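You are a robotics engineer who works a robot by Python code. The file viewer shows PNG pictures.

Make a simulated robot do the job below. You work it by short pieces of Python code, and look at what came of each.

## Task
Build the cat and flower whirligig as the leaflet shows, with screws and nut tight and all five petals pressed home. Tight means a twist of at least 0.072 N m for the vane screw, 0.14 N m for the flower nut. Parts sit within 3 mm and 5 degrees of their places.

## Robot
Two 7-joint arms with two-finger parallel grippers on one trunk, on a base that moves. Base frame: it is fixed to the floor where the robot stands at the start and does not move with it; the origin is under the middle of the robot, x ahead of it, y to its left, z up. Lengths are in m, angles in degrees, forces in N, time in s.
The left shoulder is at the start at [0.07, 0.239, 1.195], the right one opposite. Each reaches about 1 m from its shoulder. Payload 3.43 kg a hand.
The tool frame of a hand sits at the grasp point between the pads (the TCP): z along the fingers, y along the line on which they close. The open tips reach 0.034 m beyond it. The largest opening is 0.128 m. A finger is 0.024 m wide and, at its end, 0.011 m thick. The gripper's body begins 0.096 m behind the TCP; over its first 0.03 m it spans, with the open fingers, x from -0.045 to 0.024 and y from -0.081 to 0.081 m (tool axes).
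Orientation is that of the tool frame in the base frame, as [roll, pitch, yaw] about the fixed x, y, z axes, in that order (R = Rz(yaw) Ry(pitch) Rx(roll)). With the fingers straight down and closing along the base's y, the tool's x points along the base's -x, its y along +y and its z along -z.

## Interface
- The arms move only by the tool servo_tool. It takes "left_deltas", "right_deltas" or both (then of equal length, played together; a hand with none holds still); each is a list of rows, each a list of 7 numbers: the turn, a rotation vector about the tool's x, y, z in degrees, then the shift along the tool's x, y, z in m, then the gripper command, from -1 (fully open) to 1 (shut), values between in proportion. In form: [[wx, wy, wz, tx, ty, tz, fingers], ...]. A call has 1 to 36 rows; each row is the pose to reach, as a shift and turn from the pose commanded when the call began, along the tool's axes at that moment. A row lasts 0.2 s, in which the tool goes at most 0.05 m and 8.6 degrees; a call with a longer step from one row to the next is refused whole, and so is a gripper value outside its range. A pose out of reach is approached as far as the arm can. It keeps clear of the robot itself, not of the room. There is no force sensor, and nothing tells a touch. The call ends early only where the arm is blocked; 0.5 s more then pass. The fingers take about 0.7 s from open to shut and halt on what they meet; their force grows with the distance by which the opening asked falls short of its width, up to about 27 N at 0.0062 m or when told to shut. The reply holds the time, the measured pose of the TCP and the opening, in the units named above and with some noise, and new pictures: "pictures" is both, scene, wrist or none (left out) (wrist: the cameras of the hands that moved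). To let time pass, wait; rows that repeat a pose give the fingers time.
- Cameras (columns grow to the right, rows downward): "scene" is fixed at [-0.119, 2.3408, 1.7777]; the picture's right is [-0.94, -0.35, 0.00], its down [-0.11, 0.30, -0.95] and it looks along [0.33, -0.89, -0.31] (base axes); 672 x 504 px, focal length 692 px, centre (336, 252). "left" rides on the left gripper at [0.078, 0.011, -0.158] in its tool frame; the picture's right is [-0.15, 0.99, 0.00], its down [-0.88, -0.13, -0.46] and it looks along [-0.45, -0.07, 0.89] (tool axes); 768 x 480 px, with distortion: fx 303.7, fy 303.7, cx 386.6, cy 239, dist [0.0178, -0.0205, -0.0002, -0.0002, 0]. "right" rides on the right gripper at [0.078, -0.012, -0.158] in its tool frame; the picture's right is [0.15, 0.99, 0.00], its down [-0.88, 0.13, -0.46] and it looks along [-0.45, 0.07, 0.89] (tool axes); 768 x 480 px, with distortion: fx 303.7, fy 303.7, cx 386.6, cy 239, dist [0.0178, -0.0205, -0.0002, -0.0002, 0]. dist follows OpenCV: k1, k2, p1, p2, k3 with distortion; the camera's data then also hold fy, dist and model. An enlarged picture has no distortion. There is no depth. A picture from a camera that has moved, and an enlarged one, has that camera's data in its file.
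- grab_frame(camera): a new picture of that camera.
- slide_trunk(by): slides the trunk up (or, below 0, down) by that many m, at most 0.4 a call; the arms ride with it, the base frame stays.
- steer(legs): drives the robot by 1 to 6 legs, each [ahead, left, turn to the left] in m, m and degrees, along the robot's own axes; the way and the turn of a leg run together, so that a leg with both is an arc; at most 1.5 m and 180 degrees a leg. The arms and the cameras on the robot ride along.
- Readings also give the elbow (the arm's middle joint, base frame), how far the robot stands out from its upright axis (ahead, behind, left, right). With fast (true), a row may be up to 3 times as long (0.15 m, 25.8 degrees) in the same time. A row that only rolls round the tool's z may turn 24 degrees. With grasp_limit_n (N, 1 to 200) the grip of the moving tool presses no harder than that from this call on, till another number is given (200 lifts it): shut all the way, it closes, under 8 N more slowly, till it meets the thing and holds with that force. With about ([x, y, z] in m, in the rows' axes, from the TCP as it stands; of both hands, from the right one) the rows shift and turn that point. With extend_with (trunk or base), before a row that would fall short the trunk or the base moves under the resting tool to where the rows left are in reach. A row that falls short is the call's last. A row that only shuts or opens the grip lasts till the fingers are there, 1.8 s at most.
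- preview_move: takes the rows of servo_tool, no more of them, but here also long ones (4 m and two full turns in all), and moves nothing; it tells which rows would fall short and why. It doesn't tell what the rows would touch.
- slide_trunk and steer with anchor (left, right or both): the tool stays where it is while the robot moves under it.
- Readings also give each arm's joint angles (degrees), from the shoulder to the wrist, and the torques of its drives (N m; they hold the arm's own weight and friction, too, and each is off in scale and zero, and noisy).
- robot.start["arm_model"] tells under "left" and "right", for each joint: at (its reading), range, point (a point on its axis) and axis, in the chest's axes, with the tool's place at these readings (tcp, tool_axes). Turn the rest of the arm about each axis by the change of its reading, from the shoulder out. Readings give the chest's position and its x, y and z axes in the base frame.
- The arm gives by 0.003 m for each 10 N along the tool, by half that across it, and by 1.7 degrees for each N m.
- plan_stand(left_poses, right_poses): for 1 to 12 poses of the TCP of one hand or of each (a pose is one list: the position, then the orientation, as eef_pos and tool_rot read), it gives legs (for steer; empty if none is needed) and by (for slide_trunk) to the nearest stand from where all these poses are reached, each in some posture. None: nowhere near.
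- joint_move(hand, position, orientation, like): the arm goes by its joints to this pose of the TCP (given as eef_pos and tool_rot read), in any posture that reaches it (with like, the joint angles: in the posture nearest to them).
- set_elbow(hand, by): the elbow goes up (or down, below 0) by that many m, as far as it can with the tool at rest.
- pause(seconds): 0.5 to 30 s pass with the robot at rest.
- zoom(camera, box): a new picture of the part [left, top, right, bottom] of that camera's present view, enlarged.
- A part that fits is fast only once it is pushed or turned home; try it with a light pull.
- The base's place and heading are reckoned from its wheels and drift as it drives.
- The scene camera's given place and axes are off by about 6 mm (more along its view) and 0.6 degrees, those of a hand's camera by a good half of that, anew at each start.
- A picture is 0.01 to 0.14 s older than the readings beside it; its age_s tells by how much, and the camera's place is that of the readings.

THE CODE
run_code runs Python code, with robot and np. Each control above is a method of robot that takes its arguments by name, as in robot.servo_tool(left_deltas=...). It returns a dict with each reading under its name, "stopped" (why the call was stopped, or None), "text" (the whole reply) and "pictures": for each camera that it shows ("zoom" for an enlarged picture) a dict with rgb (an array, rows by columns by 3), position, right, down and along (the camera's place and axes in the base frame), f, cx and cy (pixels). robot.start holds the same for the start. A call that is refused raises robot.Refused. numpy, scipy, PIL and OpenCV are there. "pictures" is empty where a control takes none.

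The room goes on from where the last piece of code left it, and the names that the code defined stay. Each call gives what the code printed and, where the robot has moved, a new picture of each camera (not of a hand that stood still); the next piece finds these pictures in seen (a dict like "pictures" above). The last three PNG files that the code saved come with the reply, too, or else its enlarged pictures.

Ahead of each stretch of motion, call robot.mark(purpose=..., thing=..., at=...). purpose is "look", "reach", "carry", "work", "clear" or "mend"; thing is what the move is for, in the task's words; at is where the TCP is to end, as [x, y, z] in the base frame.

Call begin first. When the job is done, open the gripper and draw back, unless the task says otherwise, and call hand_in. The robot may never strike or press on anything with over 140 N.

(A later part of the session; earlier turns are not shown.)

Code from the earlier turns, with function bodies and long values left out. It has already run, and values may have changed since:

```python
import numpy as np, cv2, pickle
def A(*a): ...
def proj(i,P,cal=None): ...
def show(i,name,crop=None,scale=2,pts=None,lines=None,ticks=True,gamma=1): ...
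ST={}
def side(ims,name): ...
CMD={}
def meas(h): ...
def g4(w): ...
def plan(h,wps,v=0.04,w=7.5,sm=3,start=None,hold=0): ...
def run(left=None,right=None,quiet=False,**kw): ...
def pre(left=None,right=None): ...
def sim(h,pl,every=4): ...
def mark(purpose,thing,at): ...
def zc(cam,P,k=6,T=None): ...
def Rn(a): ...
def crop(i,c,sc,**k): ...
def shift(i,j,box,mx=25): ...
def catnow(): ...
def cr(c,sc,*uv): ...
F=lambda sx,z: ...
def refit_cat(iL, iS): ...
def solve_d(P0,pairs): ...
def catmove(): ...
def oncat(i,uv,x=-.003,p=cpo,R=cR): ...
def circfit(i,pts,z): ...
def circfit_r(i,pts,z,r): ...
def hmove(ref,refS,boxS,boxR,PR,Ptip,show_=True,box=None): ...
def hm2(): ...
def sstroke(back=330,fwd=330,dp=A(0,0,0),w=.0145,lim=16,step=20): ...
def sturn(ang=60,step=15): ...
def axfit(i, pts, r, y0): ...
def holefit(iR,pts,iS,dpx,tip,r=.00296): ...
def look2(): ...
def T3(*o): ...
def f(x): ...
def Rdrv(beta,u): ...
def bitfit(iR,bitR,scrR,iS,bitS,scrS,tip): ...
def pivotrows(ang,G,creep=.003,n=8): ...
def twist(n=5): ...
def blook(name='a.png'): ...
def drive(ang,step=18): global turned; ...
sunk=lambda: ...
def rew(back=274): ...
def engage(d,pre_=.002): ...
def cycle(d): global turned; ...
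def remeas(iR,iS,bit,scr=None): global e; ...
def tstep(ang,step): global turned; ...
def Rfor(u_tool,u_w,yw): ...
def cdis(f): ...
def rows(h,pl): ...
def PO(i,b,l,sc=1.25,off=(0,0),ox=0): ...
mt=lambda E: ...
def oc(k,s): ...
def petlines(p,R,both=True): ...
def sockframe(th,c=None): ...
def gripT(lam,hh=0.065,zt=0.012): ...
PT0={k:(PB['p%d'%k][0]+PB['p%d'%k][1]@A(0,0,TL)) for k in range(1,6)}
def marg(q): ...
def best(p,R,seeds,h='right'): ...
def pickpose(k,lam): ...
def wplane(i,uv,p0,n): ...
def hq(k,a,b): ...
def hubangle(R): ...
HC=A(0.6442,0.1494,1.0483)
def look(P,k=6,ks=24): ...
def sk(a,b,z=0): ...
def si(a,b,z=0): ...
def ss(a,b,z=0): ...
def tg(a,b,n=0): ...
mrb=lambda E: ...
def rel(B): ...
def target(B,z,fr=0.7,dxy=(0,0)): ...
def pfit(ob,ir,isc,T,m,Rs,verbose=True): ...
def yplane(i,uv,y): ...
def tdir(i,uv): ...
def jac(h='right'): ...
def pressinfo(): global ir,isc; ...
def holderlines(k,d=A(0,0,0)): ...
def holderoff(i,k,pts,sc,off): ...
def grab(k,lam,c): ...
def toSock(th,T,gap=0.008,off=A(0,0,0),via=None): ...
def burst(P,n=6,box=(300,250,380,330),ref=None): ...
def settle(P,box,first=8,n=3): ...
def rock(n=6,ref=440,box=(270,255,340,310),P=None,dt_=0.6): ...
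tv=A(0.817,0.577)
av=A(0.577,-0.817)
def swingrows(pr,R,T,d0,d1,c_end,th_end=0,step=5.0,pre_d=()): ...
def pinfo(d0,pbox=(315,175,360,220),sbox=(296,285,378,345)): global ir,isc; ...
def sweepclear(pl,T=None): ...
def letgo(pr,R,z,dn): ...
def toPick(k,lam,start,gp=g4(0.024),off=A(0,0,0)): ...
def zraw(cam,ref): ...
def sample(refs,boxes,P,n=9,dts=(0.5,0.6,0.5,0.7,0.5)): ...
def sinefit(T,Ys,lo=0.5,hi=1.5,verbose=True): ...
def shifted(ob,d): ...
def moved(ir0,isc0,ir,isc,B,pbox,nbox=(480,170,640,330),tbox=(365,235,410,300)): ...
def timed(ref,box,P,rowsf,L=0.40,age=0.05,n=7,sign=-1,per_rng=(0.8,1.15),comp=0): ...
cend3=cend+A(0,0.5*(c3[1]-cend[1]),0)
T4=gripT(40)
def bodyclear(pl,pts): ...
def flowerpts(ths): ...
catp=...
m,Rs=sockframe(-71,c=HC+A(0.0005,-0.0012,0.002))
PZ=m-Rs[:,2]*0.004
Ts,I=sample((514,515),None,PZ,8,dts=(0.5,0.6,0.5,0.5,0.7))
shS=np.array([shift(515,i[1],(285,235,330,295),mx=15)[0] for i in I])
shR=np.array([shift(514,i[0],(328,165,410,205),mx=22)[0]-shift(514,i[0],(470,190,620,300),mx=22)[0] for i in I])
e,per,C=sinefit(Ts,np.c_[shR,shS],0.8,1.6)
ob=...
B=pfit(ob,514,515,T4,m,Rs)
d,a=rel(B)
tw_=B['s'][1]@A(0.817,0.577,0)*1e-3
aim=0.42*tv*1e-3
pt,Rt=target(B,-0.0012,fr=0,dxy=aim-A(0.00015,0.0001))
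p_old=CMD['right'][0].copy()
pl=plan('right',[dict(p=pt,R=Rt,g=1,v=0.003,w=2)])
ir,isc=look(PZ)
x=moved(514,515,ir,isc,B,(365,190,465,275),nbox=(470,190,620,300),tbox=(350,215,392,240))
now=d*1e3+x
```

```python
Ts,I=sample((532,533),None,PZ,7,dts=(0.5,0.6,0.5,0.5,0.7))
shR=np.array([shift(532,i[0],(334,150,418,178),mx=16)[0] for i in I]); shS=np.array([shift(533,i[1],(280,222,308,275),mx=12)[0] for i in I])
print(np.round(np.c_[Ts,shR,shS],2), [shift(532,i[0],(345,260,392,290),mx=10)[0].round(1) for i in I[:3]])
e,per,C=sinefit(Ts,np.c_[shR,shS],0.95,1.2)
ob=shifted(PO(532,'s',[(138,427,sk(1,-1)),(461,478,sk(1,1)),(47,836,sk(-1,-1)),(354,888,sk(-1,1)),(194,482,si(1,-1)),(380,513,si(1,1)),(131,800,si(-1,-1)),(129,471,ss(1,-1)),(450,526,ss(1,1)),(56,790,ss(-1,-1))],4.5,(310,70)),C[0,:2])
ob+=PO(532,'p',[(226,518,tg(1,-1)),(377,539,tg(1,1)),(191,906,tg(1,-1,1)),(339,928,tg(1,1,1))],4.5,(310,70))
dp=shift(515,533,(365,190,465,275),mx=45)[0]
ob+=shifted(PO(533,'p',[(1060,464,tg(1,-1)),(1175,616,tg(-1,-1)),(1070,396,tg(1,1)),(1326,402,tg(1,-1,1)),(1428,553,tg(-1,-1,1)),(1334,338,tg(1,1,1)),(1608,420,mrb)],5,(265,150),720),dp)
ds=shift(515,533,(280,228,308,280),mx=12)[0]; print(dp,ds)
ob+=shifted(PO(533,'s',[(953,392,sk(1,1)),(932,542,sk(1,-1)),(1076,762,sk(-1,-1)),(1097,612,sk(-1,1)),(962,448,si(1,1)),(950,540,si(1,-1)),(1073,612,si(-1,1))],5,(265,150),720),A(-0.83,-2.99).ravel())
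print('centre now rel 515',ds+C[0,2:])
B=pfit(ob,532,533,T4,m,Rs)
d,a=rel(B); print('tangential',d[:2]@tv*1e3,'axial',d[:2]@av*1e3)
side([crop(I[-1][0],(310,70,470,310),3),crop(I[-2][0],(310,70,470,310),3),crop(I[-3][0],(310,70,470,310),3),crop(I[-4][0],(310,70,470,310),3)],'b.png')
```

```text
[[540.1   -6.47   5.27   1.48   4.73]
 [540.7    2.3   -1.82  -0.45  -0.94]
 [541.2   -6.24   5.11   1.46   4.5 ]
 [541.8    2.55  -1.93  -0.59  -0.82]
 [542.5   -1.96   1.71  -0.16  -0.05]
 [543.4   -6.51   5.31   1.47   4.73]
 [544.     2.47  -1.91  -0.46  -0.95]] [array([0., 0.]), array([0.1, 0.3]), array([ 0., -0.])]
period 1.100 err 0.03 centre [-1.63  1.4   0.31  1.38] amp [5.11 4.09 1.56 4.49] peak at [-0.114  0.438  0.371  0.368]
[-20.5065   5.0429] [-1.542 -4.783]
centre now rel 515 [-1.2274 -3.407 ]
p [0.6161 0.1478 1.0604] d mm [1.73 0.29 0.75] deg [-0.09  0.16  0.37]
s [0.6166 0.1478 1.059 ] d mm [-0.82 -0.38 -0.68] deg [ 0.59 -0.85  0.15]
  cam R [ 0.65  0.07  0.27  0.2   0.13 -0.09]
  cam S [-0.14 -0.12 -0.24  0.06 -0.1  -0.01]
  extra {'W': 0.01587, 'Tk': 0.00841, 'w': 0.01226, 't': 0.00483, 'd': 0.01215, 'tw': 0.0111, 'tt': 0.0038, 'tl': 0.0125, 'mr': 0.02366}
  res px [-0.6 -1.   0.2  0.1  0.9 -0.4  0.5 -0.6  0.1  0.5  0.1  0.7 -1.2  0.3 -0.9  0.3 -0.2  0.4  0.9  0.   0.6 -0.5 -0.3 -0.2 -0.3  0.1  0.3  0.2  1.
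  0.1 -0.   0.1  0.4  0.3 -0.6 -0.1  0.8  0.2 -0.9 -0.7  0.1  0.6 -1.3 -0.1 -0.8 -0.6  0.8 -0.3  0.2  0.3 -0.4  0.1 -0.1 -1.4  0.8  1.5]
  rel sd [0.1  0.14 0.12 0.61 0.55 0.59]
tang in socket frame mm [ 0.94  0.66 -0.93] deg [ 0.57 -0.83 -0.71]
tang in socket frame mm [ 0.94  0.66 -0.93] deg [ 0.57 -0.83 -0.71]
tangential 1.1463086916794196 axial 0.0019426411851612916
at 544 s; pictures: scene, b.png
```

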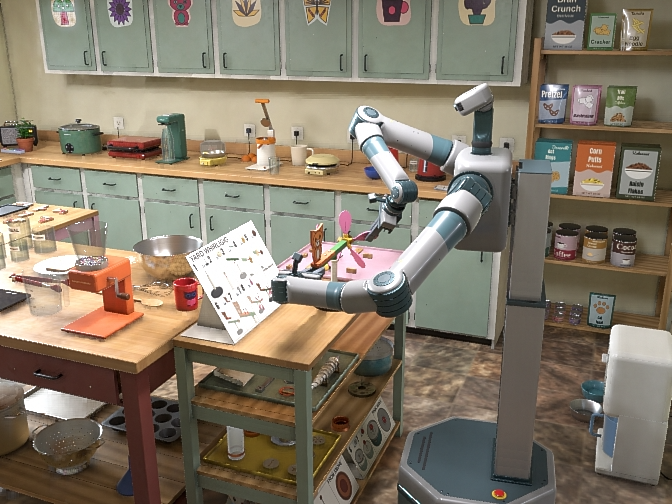

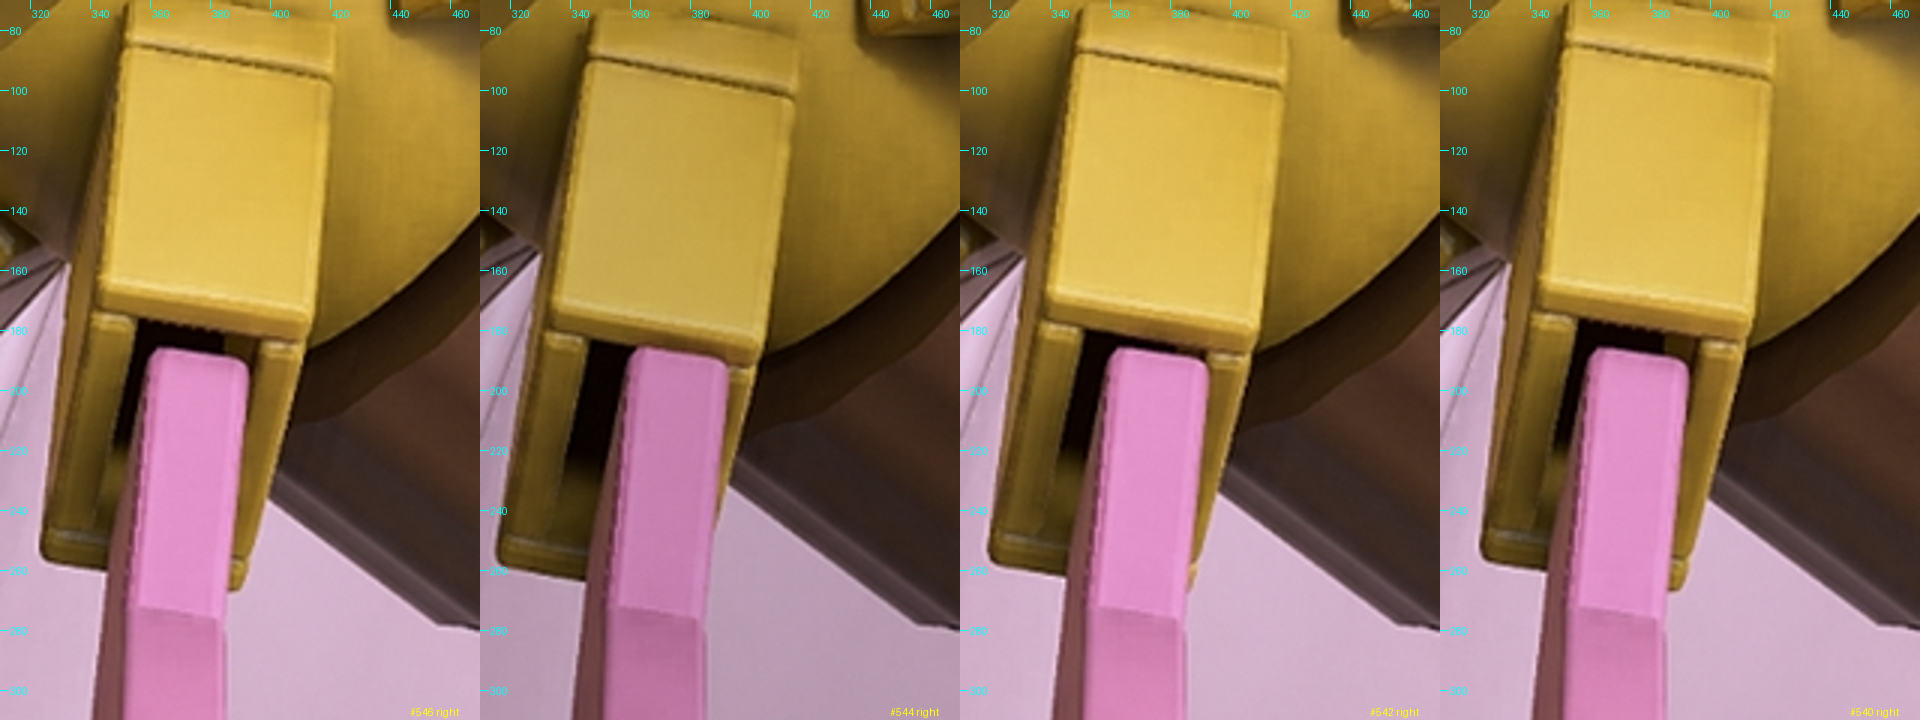

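```python
p,R=CMD['right']; Rs_=B['s'][1]; zs=R@T4[1][:,2]
dw=Rs_@np.r_[-0.62*tv,0.1]*1e-3
run(None,[(p+dw,R,1.0)]*2,quiet=True)
ir,isc=look(PZ); print(ir,isc)
a=shift(533,isc,(345,195,445,280),mx=15); P=B['p'][0]-B['p'][1][:,2]*0.012
b=shift(532,ir,(225,0,330,60),mx=40); b2=shift(532,ir,(500,120,600,200),mx=40); c=shift(532,ir,(345,260,392,290),mx=40); print(a,b,b2,c)
print('want scene',proj(533,P+dw)-proj(533,P),'hand',proj(532,m-dw)-proj(532,m))
Jm=np.array([np.r_[proj(533,P+Rs_[:,k]*1e-3)-proj(533,P),proj(532,m-Rs_[:,k]*1e-3)-proj(532,m)] for k in range(3)]).T; print(np.round(Jm,1))
side([crop(532,(180,0,640,330),2),crop(ir,(180,0,640,330),2)],'b.png')
```

```text
548 549
(array([-1.9984,  1.9559]), 1.0) (array([0.2246, 3.994 ]), 0.94) (array([-0.6959,  5.8212]), 0.93) (array([-0.0274, -0.1302]), 0.96)
want scene [0.4037 2.7663] hand [ 3.5992 -1.7462]
[[-1.9  0.4 -4.1]
 [-2.8 -3.5  0.9]
 [-1.3 -8.4 -0.8]
 [ 5.7 -1.4  6.7]]
at 545 s; pictures: scene, b.png
```

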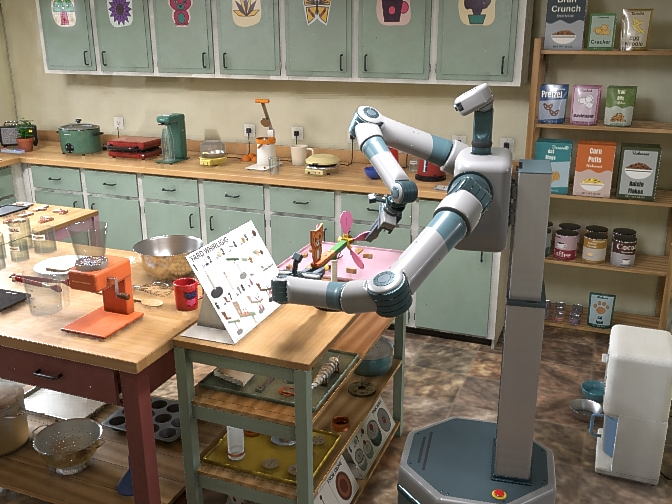

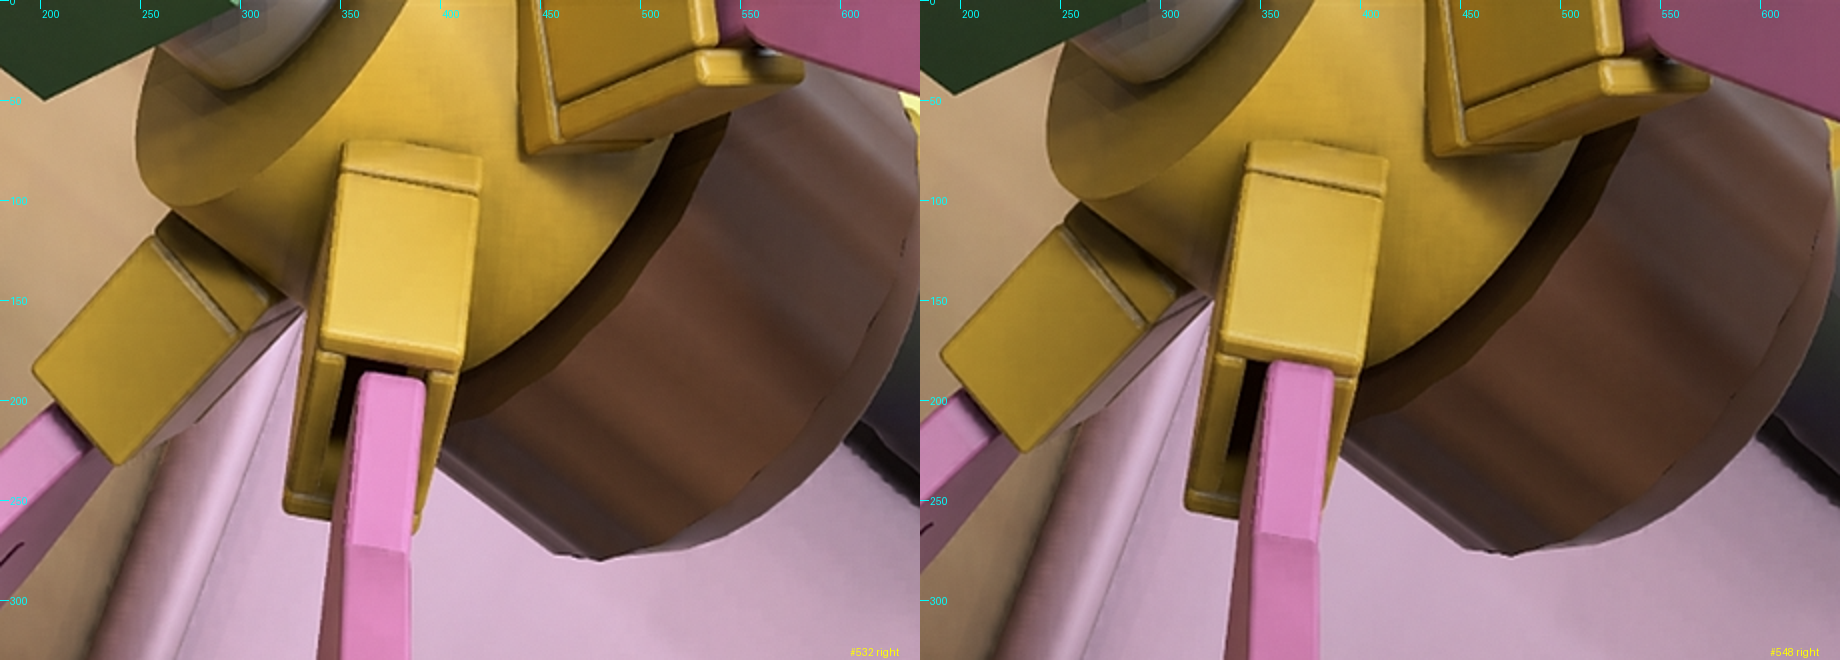

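```python
Ts,I=sample((548,549),None,PZ,5,dts=(0.5,0.6,0.5,0.5,0.7))
shR=np.array([shift(532,i[0],(334,150,418,178),mx=16)[0] for i in I]); shS=np.array([shift(533,i[1],(280,222,308,275),mx=12)[0] for i in I])
print(np.round(np.c_[Ts,shR,shS],2))
side([crop(i[0],(305,140,425,300),3.2) for i in I],'b.png')
side([crop(i[1],(290,205,370,310),4.8) for i in I],'c.png')
```

```text
[[545.1    5.2    0.43  -0.66  -0.78]
 [545.7   -3.97   7.53   1.73   5.01]
 [546.2    5.05   0.28  -0.42  -0.71]
 [546.7   -3.61   7.49   1.52   4.75]
 [547.4    0.96   3.71   1.43   3.65]]
at 548 s; pictures: scene, b.png, c.png
```

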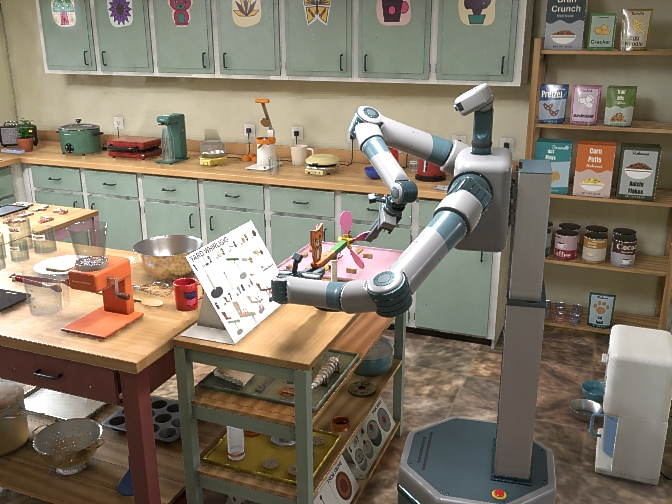

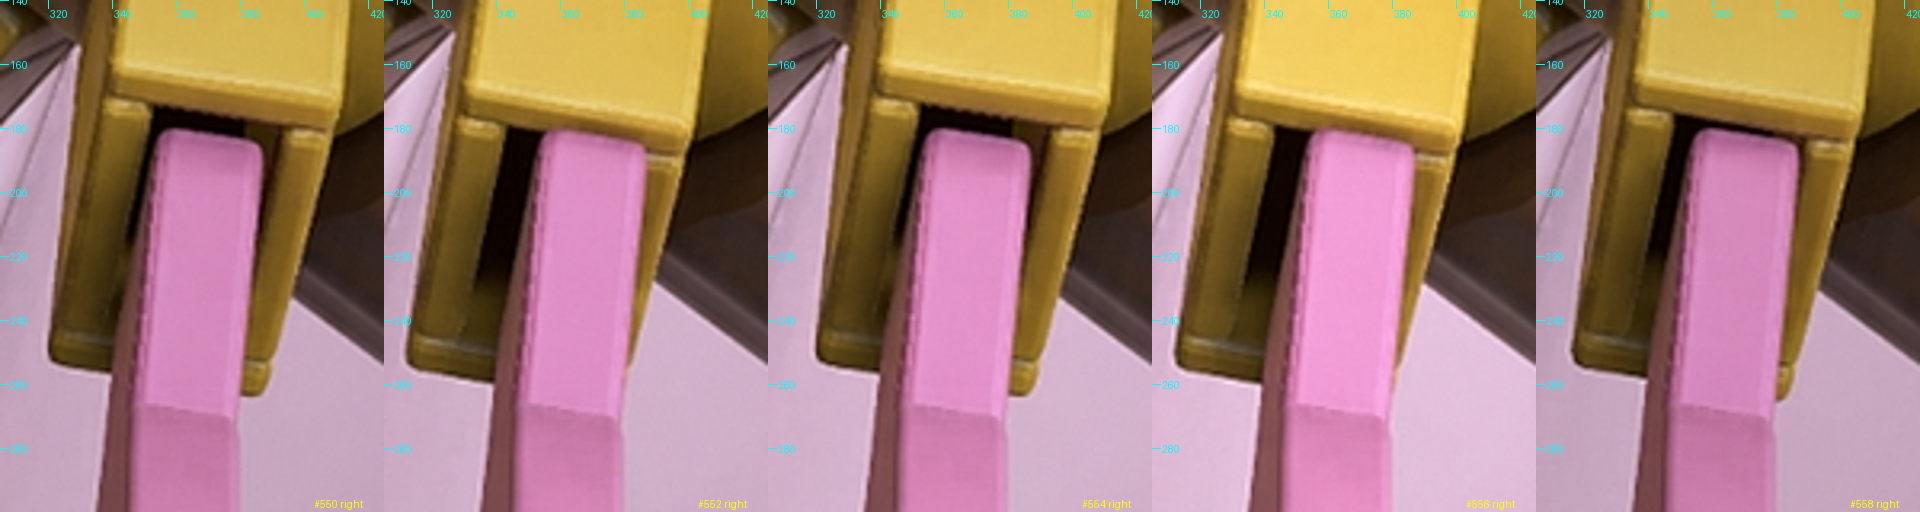

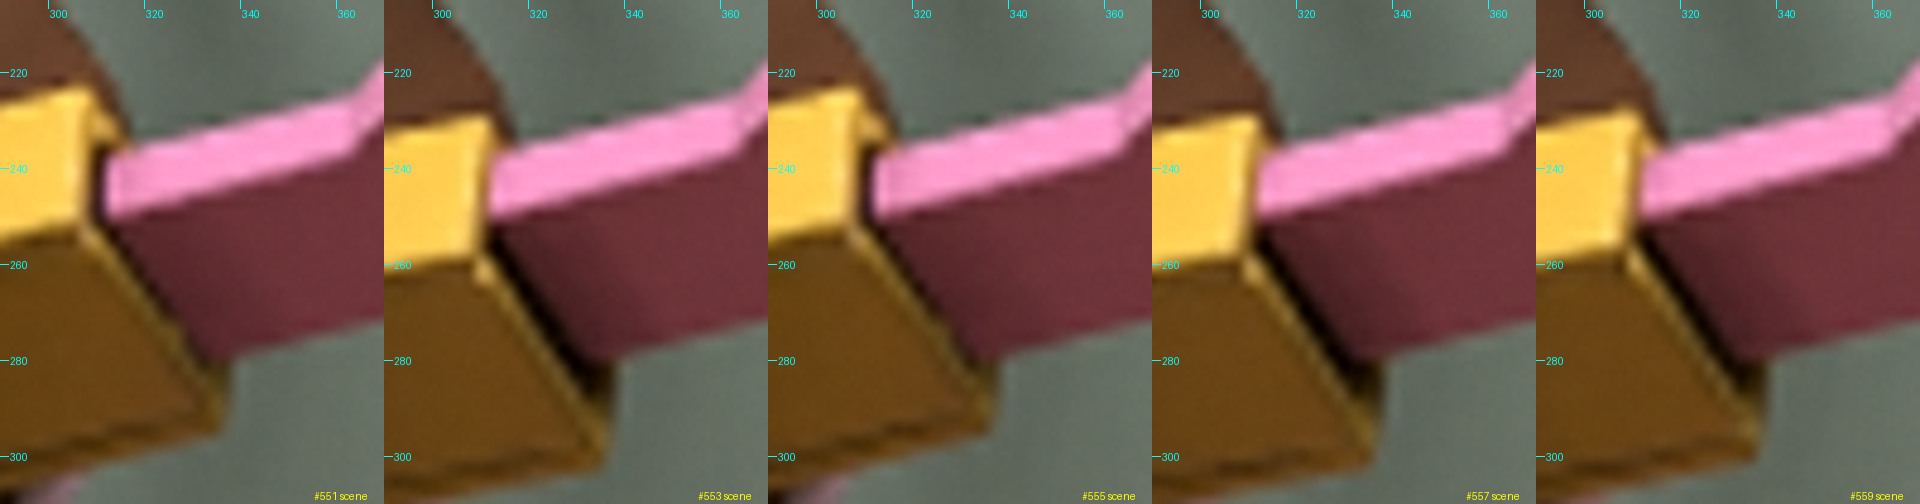

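```python
p,R=CMD['right']; pr=p+Rs_@A(-0.0002,0,0)-zs*0.00005
mark('work','fourth petal',pr+zs*0.012)
Cs,ok=timed(533,(280,222,308,275),PZ,[(pr+zs*0.003,R,1.0)],L=0.32,per_rng=(1.0,1.18),comp=1)
ir,isc=look(PZ); print(shift(549,isc,(345,195,445,280),mx=25),shift(533,isc,(280,222,308,275),mx=12))
side([crop(ir,(310,70,470,310),4.5),crop(isc,(265,150,465,330),5)],'b.png')
```

```text
[[548.3, -0.24, -0.4], [548.9, 1.45, 4.9], [549.4, -0.45, -0.73], [550.1, 1.28, 3.2], [550.8, 1.5, 3.7], [551.6, -0.36, -0.96], [552.1, 1.32, 4.43]]
period 1.024 err 0.40 centre [0.59 1.86] amp [1.08 3.04] peak at [-0.118 -0.106]
fired at 554.2 err 0.02 overhead 0.11
(array([-9.1965,  5.7883]), 0.99) (array([0.5149, 1.5199]), 0.99)
at 555 s; pictures: scene, b.png
```

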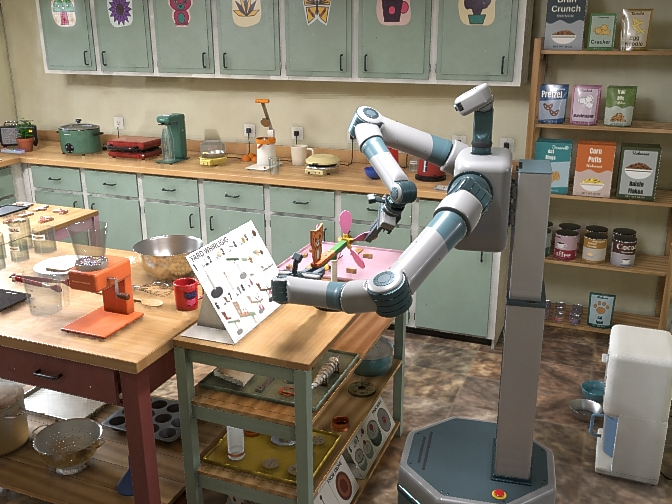

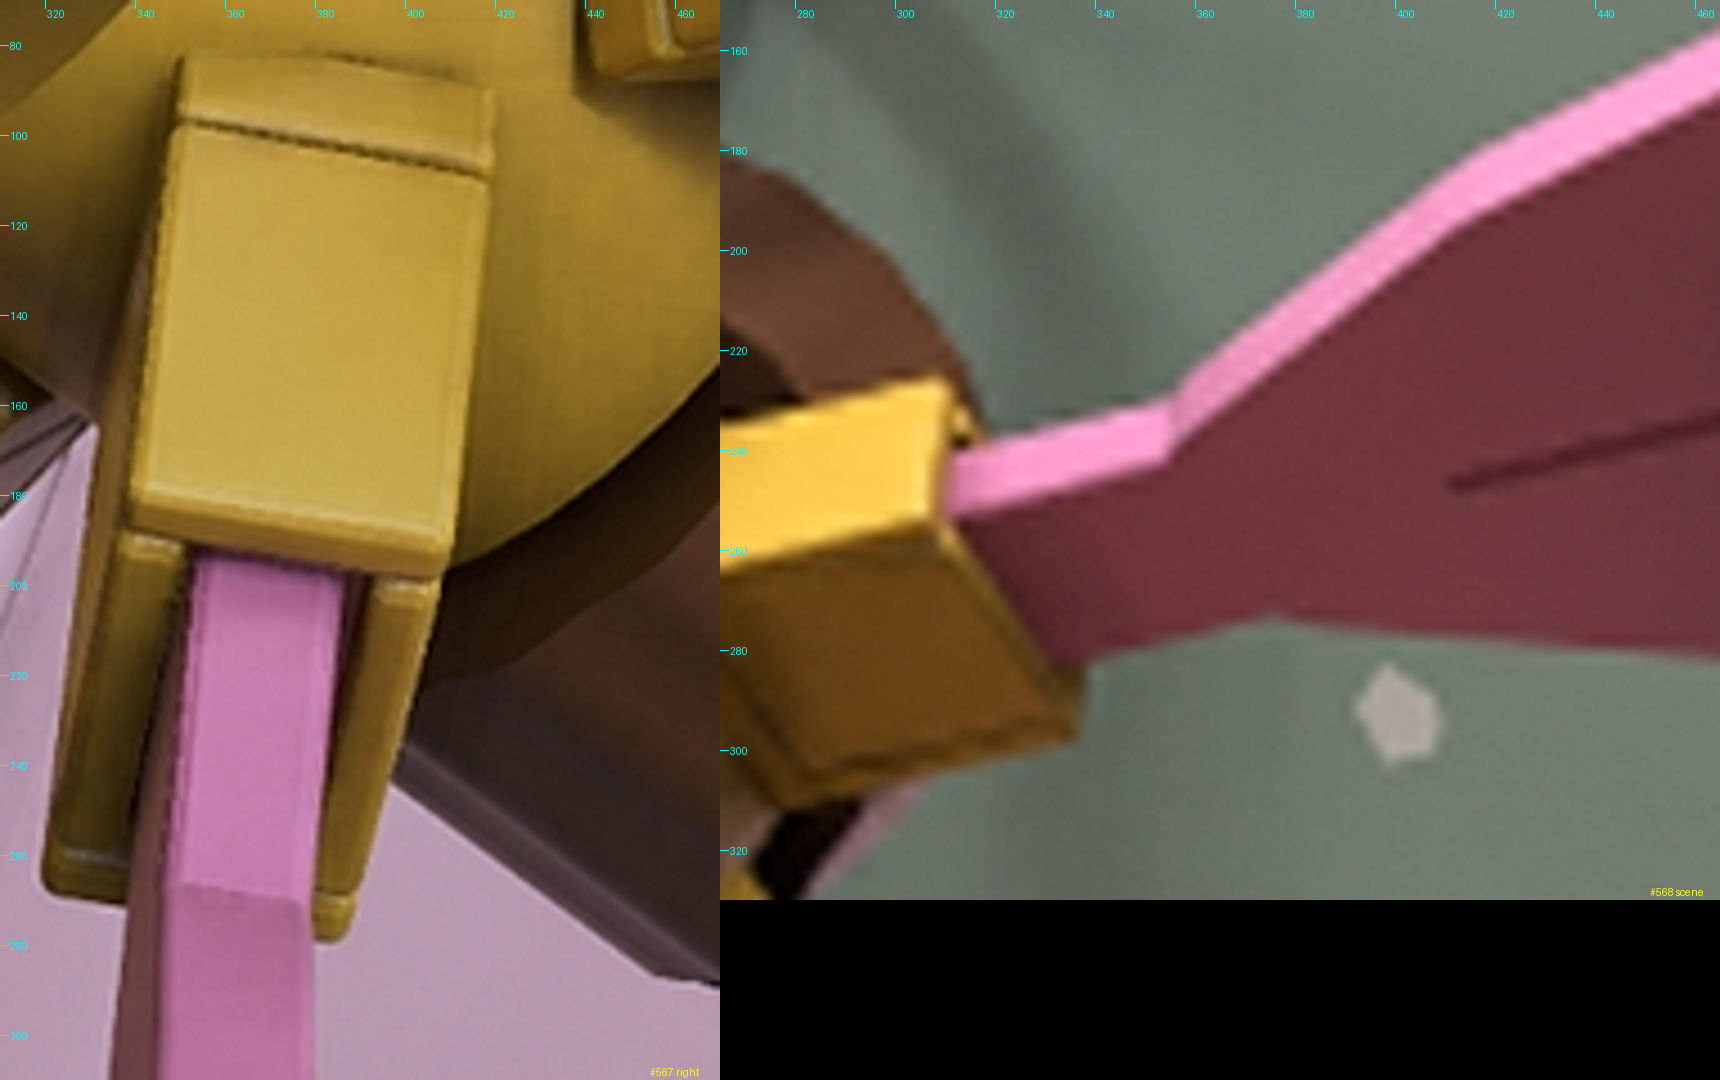

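```python
p,R=CMD['right']; pr=pr+zs*0.0004
c4=pr+R@T4[0]+zs*0.0293; print(c4,cend3,(c4-cend3)*1e3)
cend4=cend3+0.3*(c4-cend3)
pl,pr4,R4,z4=swingrows(pr,R,T4,0.007,0.0075,cend4,0,pre_d=(0.0048,0.0066),step=5.5)
sim('right',pl,3); pre(None,pl); bodyclear(pl,catp)
```

```text
[0.6423 0.1474 1.0492] [0.6448 0.1482 1.0501] [-2.5057 -0.7893 -0.9302]
0 [0.551 0.152 1.087] [ 114.  -10. -110.  128.  -90.   99.  118.] 0.000 0.0 [0.61 0.03 1.44]
3 [0.557 0.152 1.094] [ 113.   -6. -108.  127.  -88.   97.  112.] 0.000 0.0 [0.62 0.   1.45]
6 [0.566 0.152 1.108] [ 112.   -1. -105.  122.  -83.   96.  100.] 0.000 0.0 [ 0.63 -0.04  1.44]
9 [0.584 0.152 1.126] [ 110.    5. -101.  113.  -73.   97.   83.] 0.000 0.0 [ 0.64 -0.08  1.43]
12 [0.61  0.152 1.14 ] [105.   7. -98.  99. -64. 103.  66.] 0.000 0.0 [ 0.65 -0.1   1.4 ]
15 [0.632 0.153 1.145] [101.   7. -97.  87. -57. 109.  54.] 0.000 0.0 [ 0.66 -0.09  1.37]
18 [0.647 0.153 1.146] [ 99.   6. -97.  78. -54. 114.  48.] 0.000 0.0 [ 0.66 -0.08  1.35]
19 [0.65  0.153 1.146] [100.   5. -99.  76. -52. 114.  45.] 0.000 0.0 [ 0.66 -0.08  1.35]
20 rows: every row is in reach
[69, 67, 67, 66, 65, 65, 64, 63, 62, 61, 60, 59, 58, 57, 56, 56, 55, 55, 55, 55]
at 555 s; pictures: scene
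```

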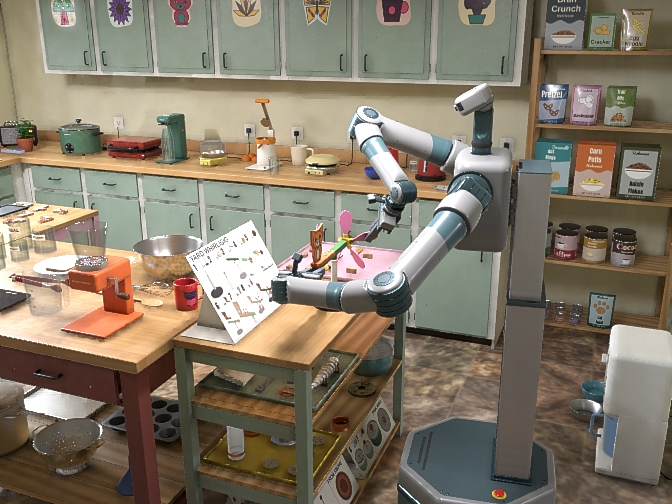

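```python
cend4=cend3+A(-0.0007,-0.0004,0.0004)
pl,pr4,R4,z4=swingrows(pr,R,T4,0.007,0.0075,cend4,-10,pre_d=(0.0048,0.0066),step=5.5)
pre(None,pl); mark('work','fourth petal',pr4+z4*0.016)
run(None,pl,quiet=True); tq0=A(ST['right_joint torques']); print(ST['right_joint angles'])
m0,Rs0=sockframe(-10)
ir,isc=look(m0-Rs0[:,2]*0.006); print(ir,isc)
side([crop(ir,(310,60,470,330),4),crop(isc,(250,120,430,390),4)],'a.png')
```

```text
17 rows: every row is in reach
[108.0, 6.0, -105.7, 87.6, -51.3, 102.7, 49.9]
569 570
at 560 s; pictures: scene, right, a.png
```

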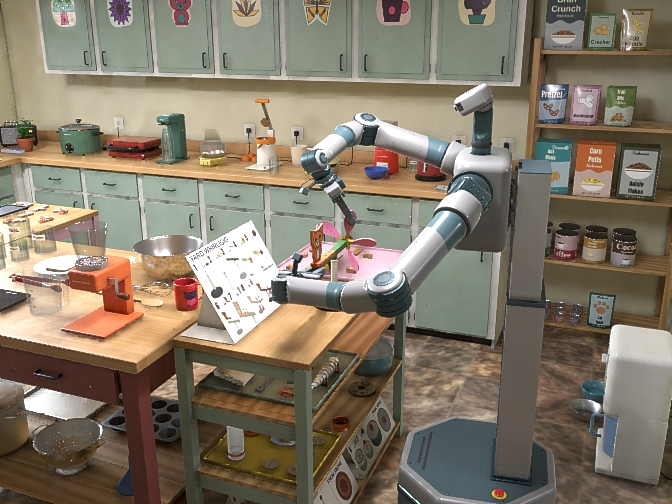

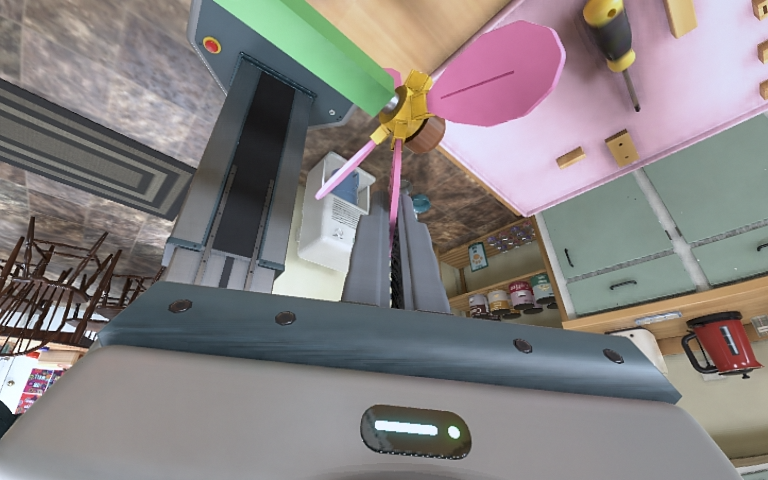

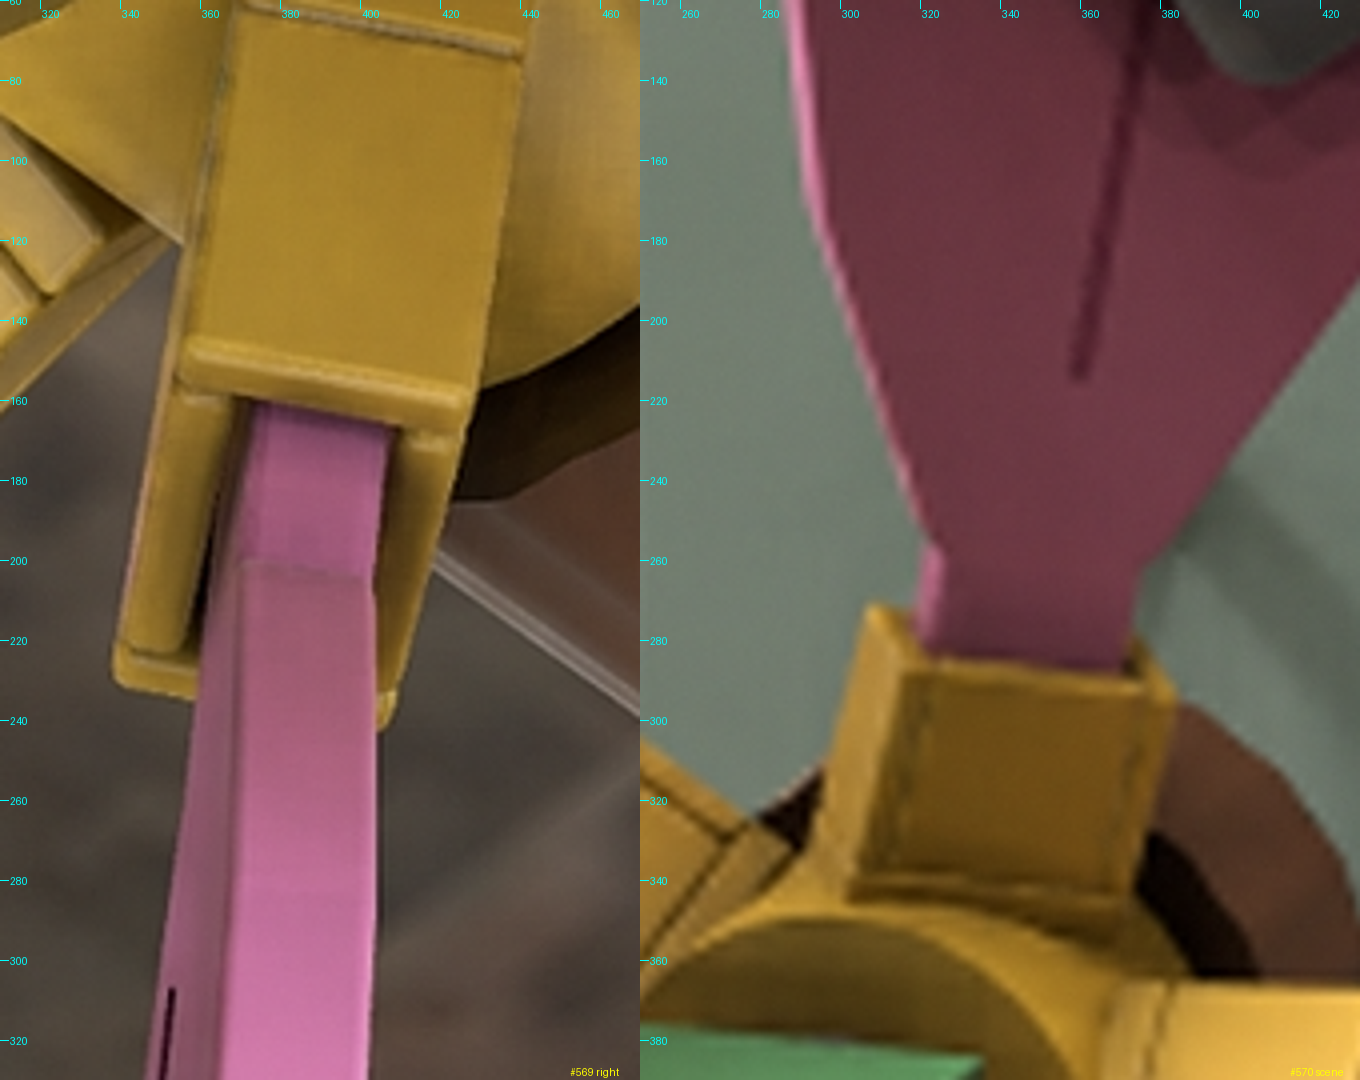

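```python
J=jac(); col=J.T@np.r_[z4,np.cross(R4@T4[0],z4)]; iref=isc
run(None,[(pr4+z4*d,R4,1.0) for d in(0.009,0.011,0.013,0.0148,0.0163,0.0173)],quiet=True)
pinfo(6.3,pbox=(335,180,385,228),sbox=(298,288,384,350))
side([crop(ir,(310,60,470,330),4),crop(isc,(250,120,430,390),4),crop(507,(260,120,420,390),4)],'a.png')
```

```text
571 572 hub (array([-5.6574,  2.4857]), 0.94) petal (array([-9.5123, 22.0415]), 0.95) depth 10.88
F 12.5
at 561 s; pictures: scene, right, a.png
```

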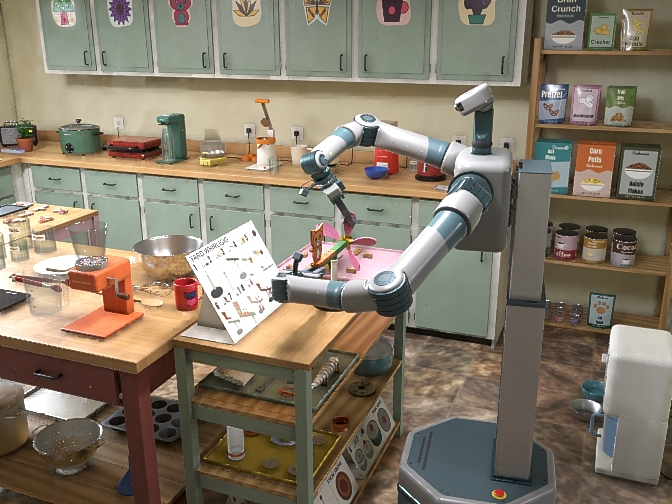

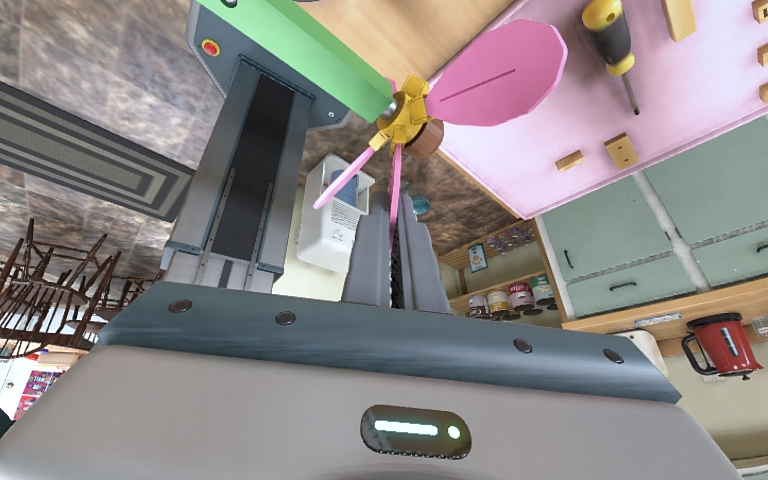

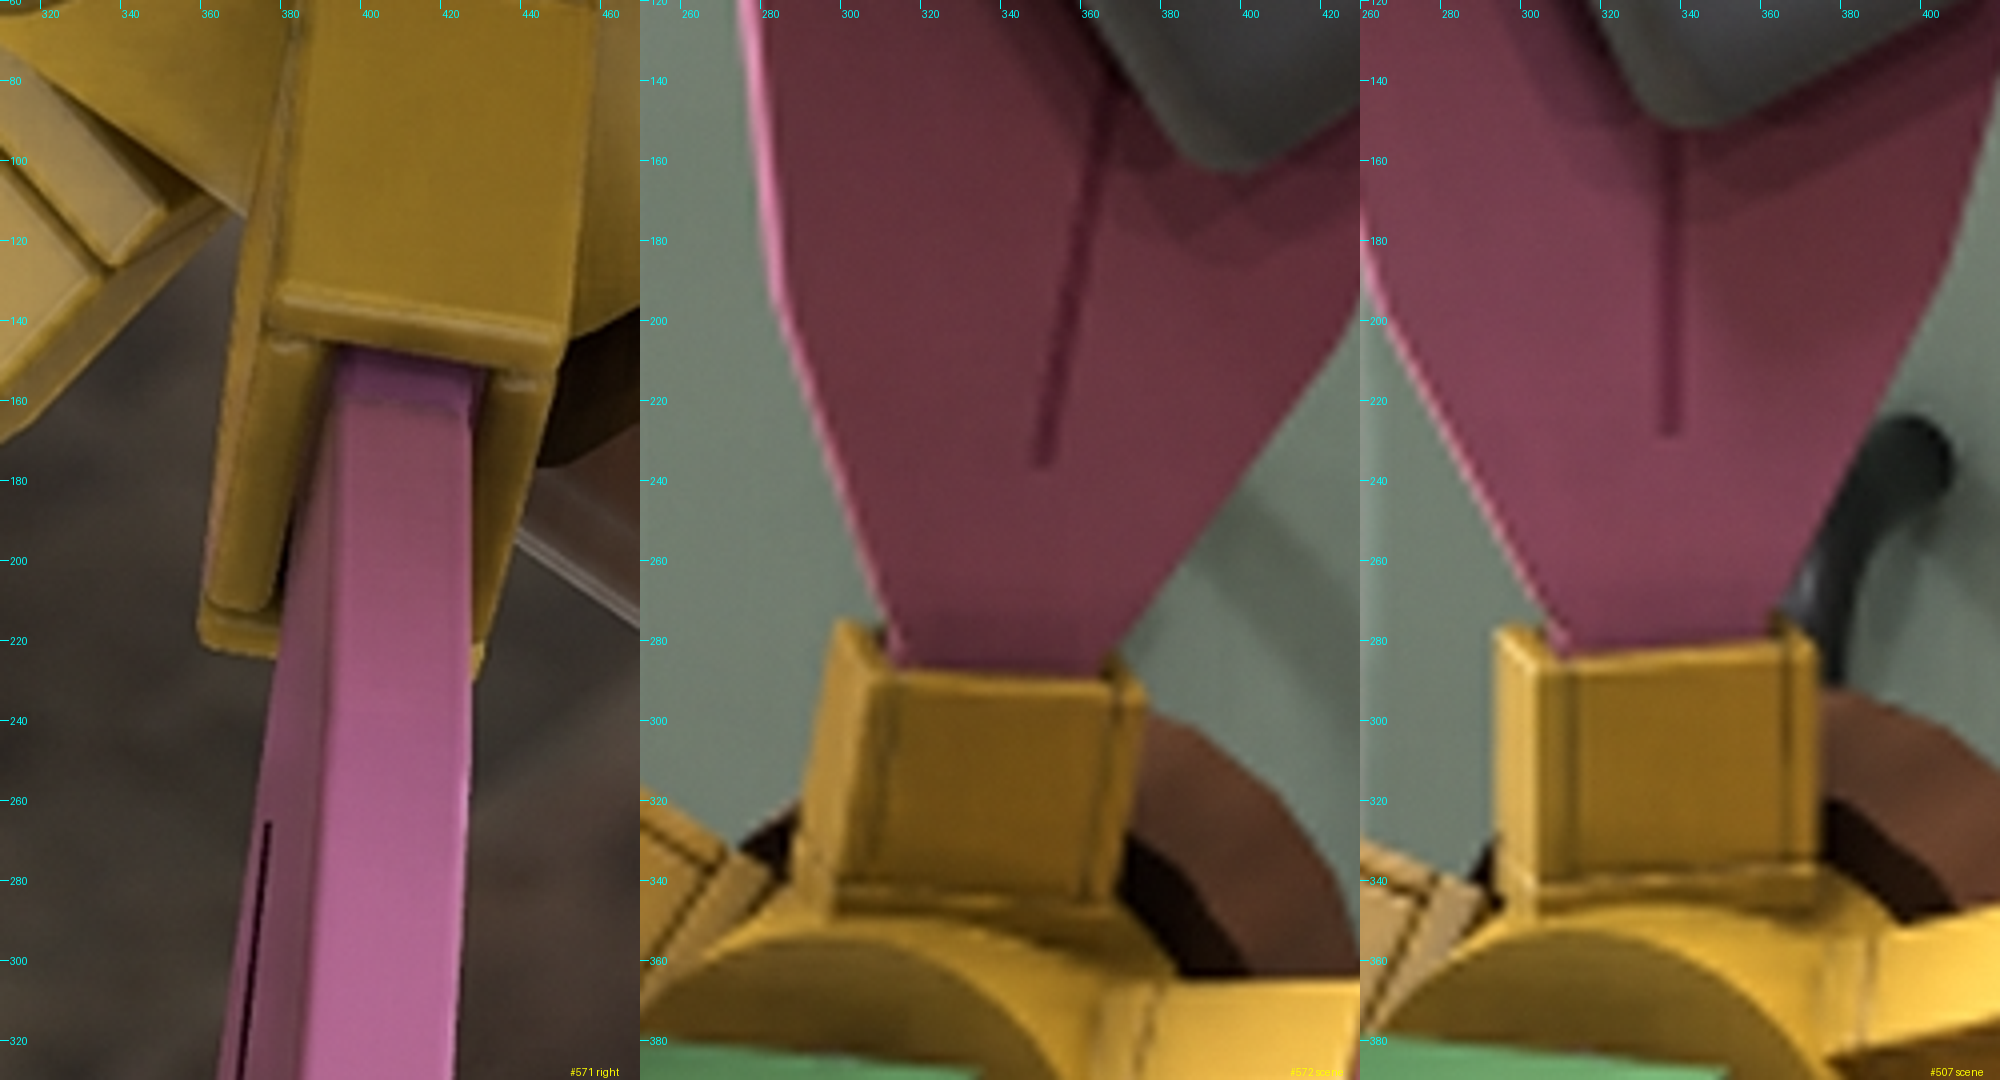

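```python
run(None,[(pr4+z4*d,R4,1.0) for d in(0.0158,0.0133,0.0113,0.0096)],quiet=True)
pinfo(6.3,pbox=(335,180,385,228),sbox=(298,288,384,350))
side([crop(571,(330,60,480,330),3),crop(ir,(310,60,470,330),3),crop(isc,(250,120,430,390),3)],'a.png')
plA=letgo(pr4,R4,z4,0.0117)
plB,pk,Rk=toPick(5,25,plA[-1],off=A(-0.0009,-0.0005,0))
sweepclear(plA+plB); sim('right',plA+plB,4); pre(None,plA+plB)
```

```text
573 574 hub (array([-1.8873, -7.1824]), 0.94) petal (array([-5.6844, 11.5344]), 0.97) depth 10.68
F -2.5
[-15, -15, -14, -15, -15, -8, -6, 4, 7, 6, 6, 9, 41, 65, 96, 128, 161, 195, 228, 260, 293, 327, 361, 389, 408, 418, 425, 431, 435, 437]
0 [0.634 0.152 1.142] [ 107.    6. -106.   86.  -52.  103.   49.] 0.000 0.0 [ 0.65 -0.08  1.4 ]
4 [0.636 0.156 1.156] [ 108.    5. -105.   85.  -51.  104.   49.] 0.000 0.0 [ 0.65 -0.08  1.41]
8 [0.642 0.166 1.204] [ 111.    4. -103.   81.  -48.  109.   47.] 0.000 0.0 [ 0.64 -0.07  1.44]
12 [0.694 0.084 1.195] [ 110.   12. -104.   84.  -59.  112.   28.] 0.000 0.0 [ 0.64 -0.13  1.43]
16 [ 0.777 -0.044  1.146] [ 107.   24. -108.   85.  -76.  110.   -1.] 0.000 0.0 [ 0.64 -0.22  1.39]
20 [ 0.859 -0.164  1.082] [ 103.   32. -112.   76.  -90.  101.  -31.] 0.000 0.0 [ 0.63 -0.28  1.36]
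24 [ 0.921 -0.259  1.008] [  96.   35. -114.   62.  -96.   88.  -55.] 0.000 0.0 [ 0.63 -0.29  1.31]
28 [ 0.922 -0.284  0.959] [  91.   35. -115.   59.  -98.   83.  -56.] 0.000 0.0 [ 0.63 -0.3   1.28]
29 [ 0.922 -0.285  0.957] [  91.   35. -115.   59.  -98.   83.  -57.] 0.000 0.0 [ 0.63 -0.3   1.28]
30 rows: every row is in reach
at 562 s; pictures: scene, a.png
```

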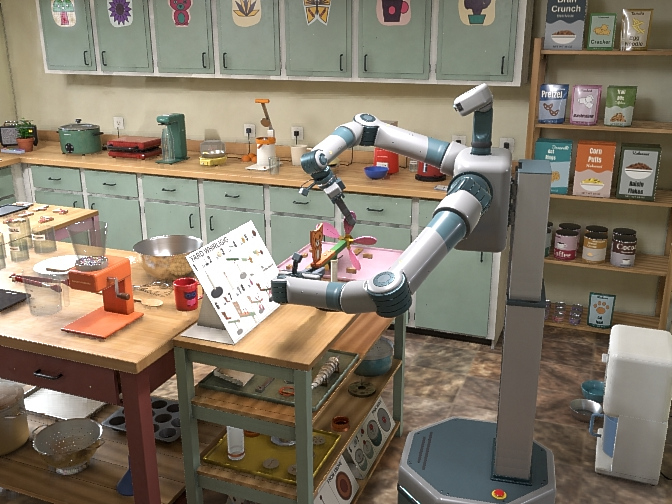

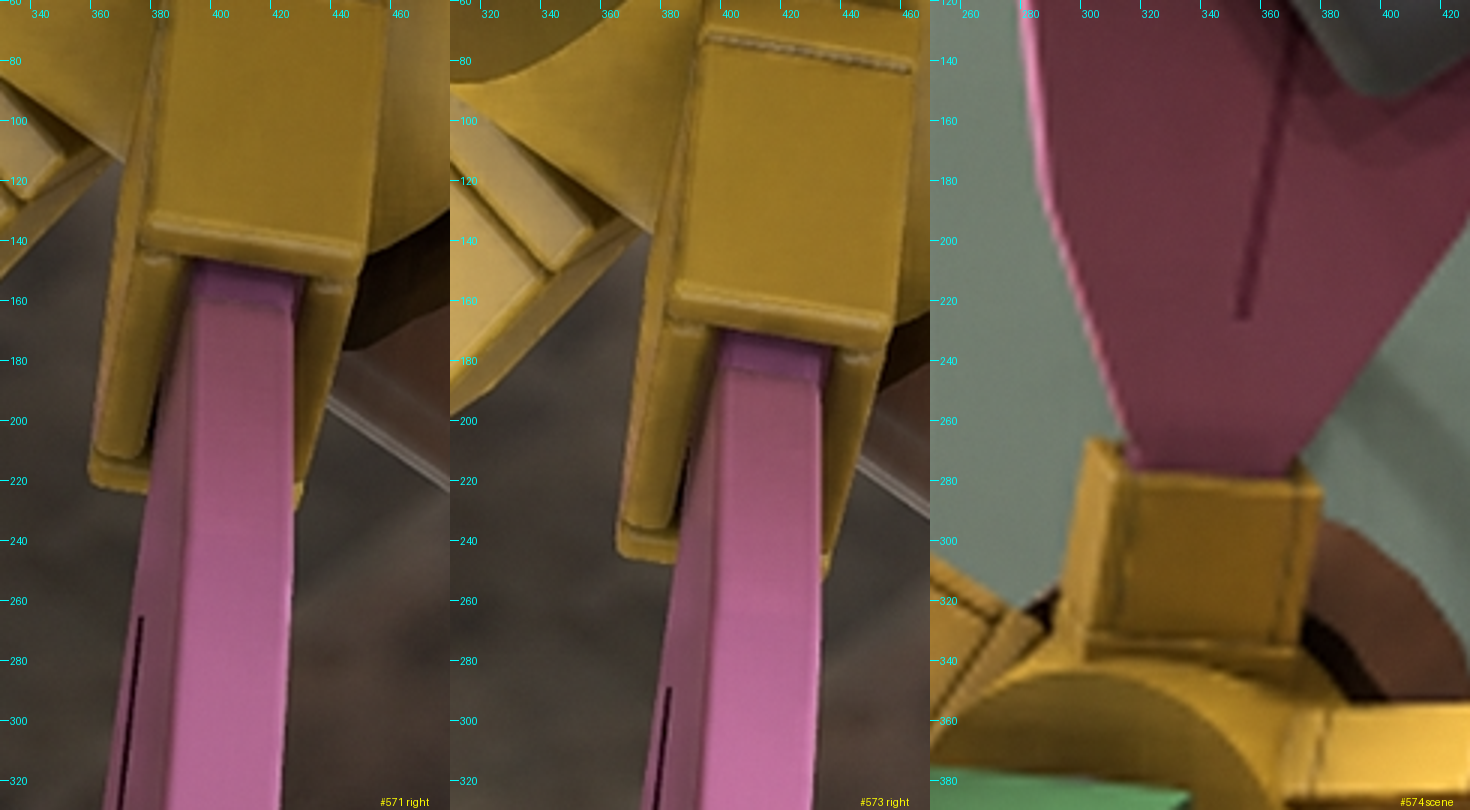

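```python
def letgo(pr,R,z,dn,a=0.035,b=0.033):
    pn0=pr+z*dn; go=g4(0.026)
    pl=[(pn0,R,1.0),(pn0,R,1.0),(pn0,R,go)]
    return pl+plan('right',[dict(p=pn0-R[:,2]*a-z*b,R=R,g=go,v=0.04)],start=(pn0,R,go))
plA=letgo(pr4,R4,z4,0.0117,0.03,0.055)
plB,pk,Rk=toPick(5,25,plA[-1],off=A(-0.0009,-0.0005,0))
sweepclear(plA+plB); pre(None,plA+plB)
mark('clear','fourth petal',plA[-1][0]); run(None,plA,quiet=True)
mark('reach','fifth petal',pk); run(None,plB,quiet=True)
print(meas('right')[0],ST['right_joint angles'],ST['t'])
k=5
i3=zc('right',PT0[k]+A(0,0,0.018),6); i1=zc('scene',HC,6); print(i3,i1)
side([crop(i3,(250,40,520,380),2.6),show(i1,None,scale=1.5)],'a.png')
```

```text
[-15, -15, -14, -15, -10, -1, 18, 25, 24, 24, 21, 42, 67, 92, 119, 151, 183, 212, 244, 276, 305, 339, 371, 393, 410, 418, 426, 432, 435, 437]
30 rows: every row is in reach
[ 0.9232 -0.2845  0.9561] [95.2, 34.1, -124.6, 59.9, -91.4, 78.3, -55.3] 569.6
575 576
at 570 s; pictures: scene, right, a.png
```

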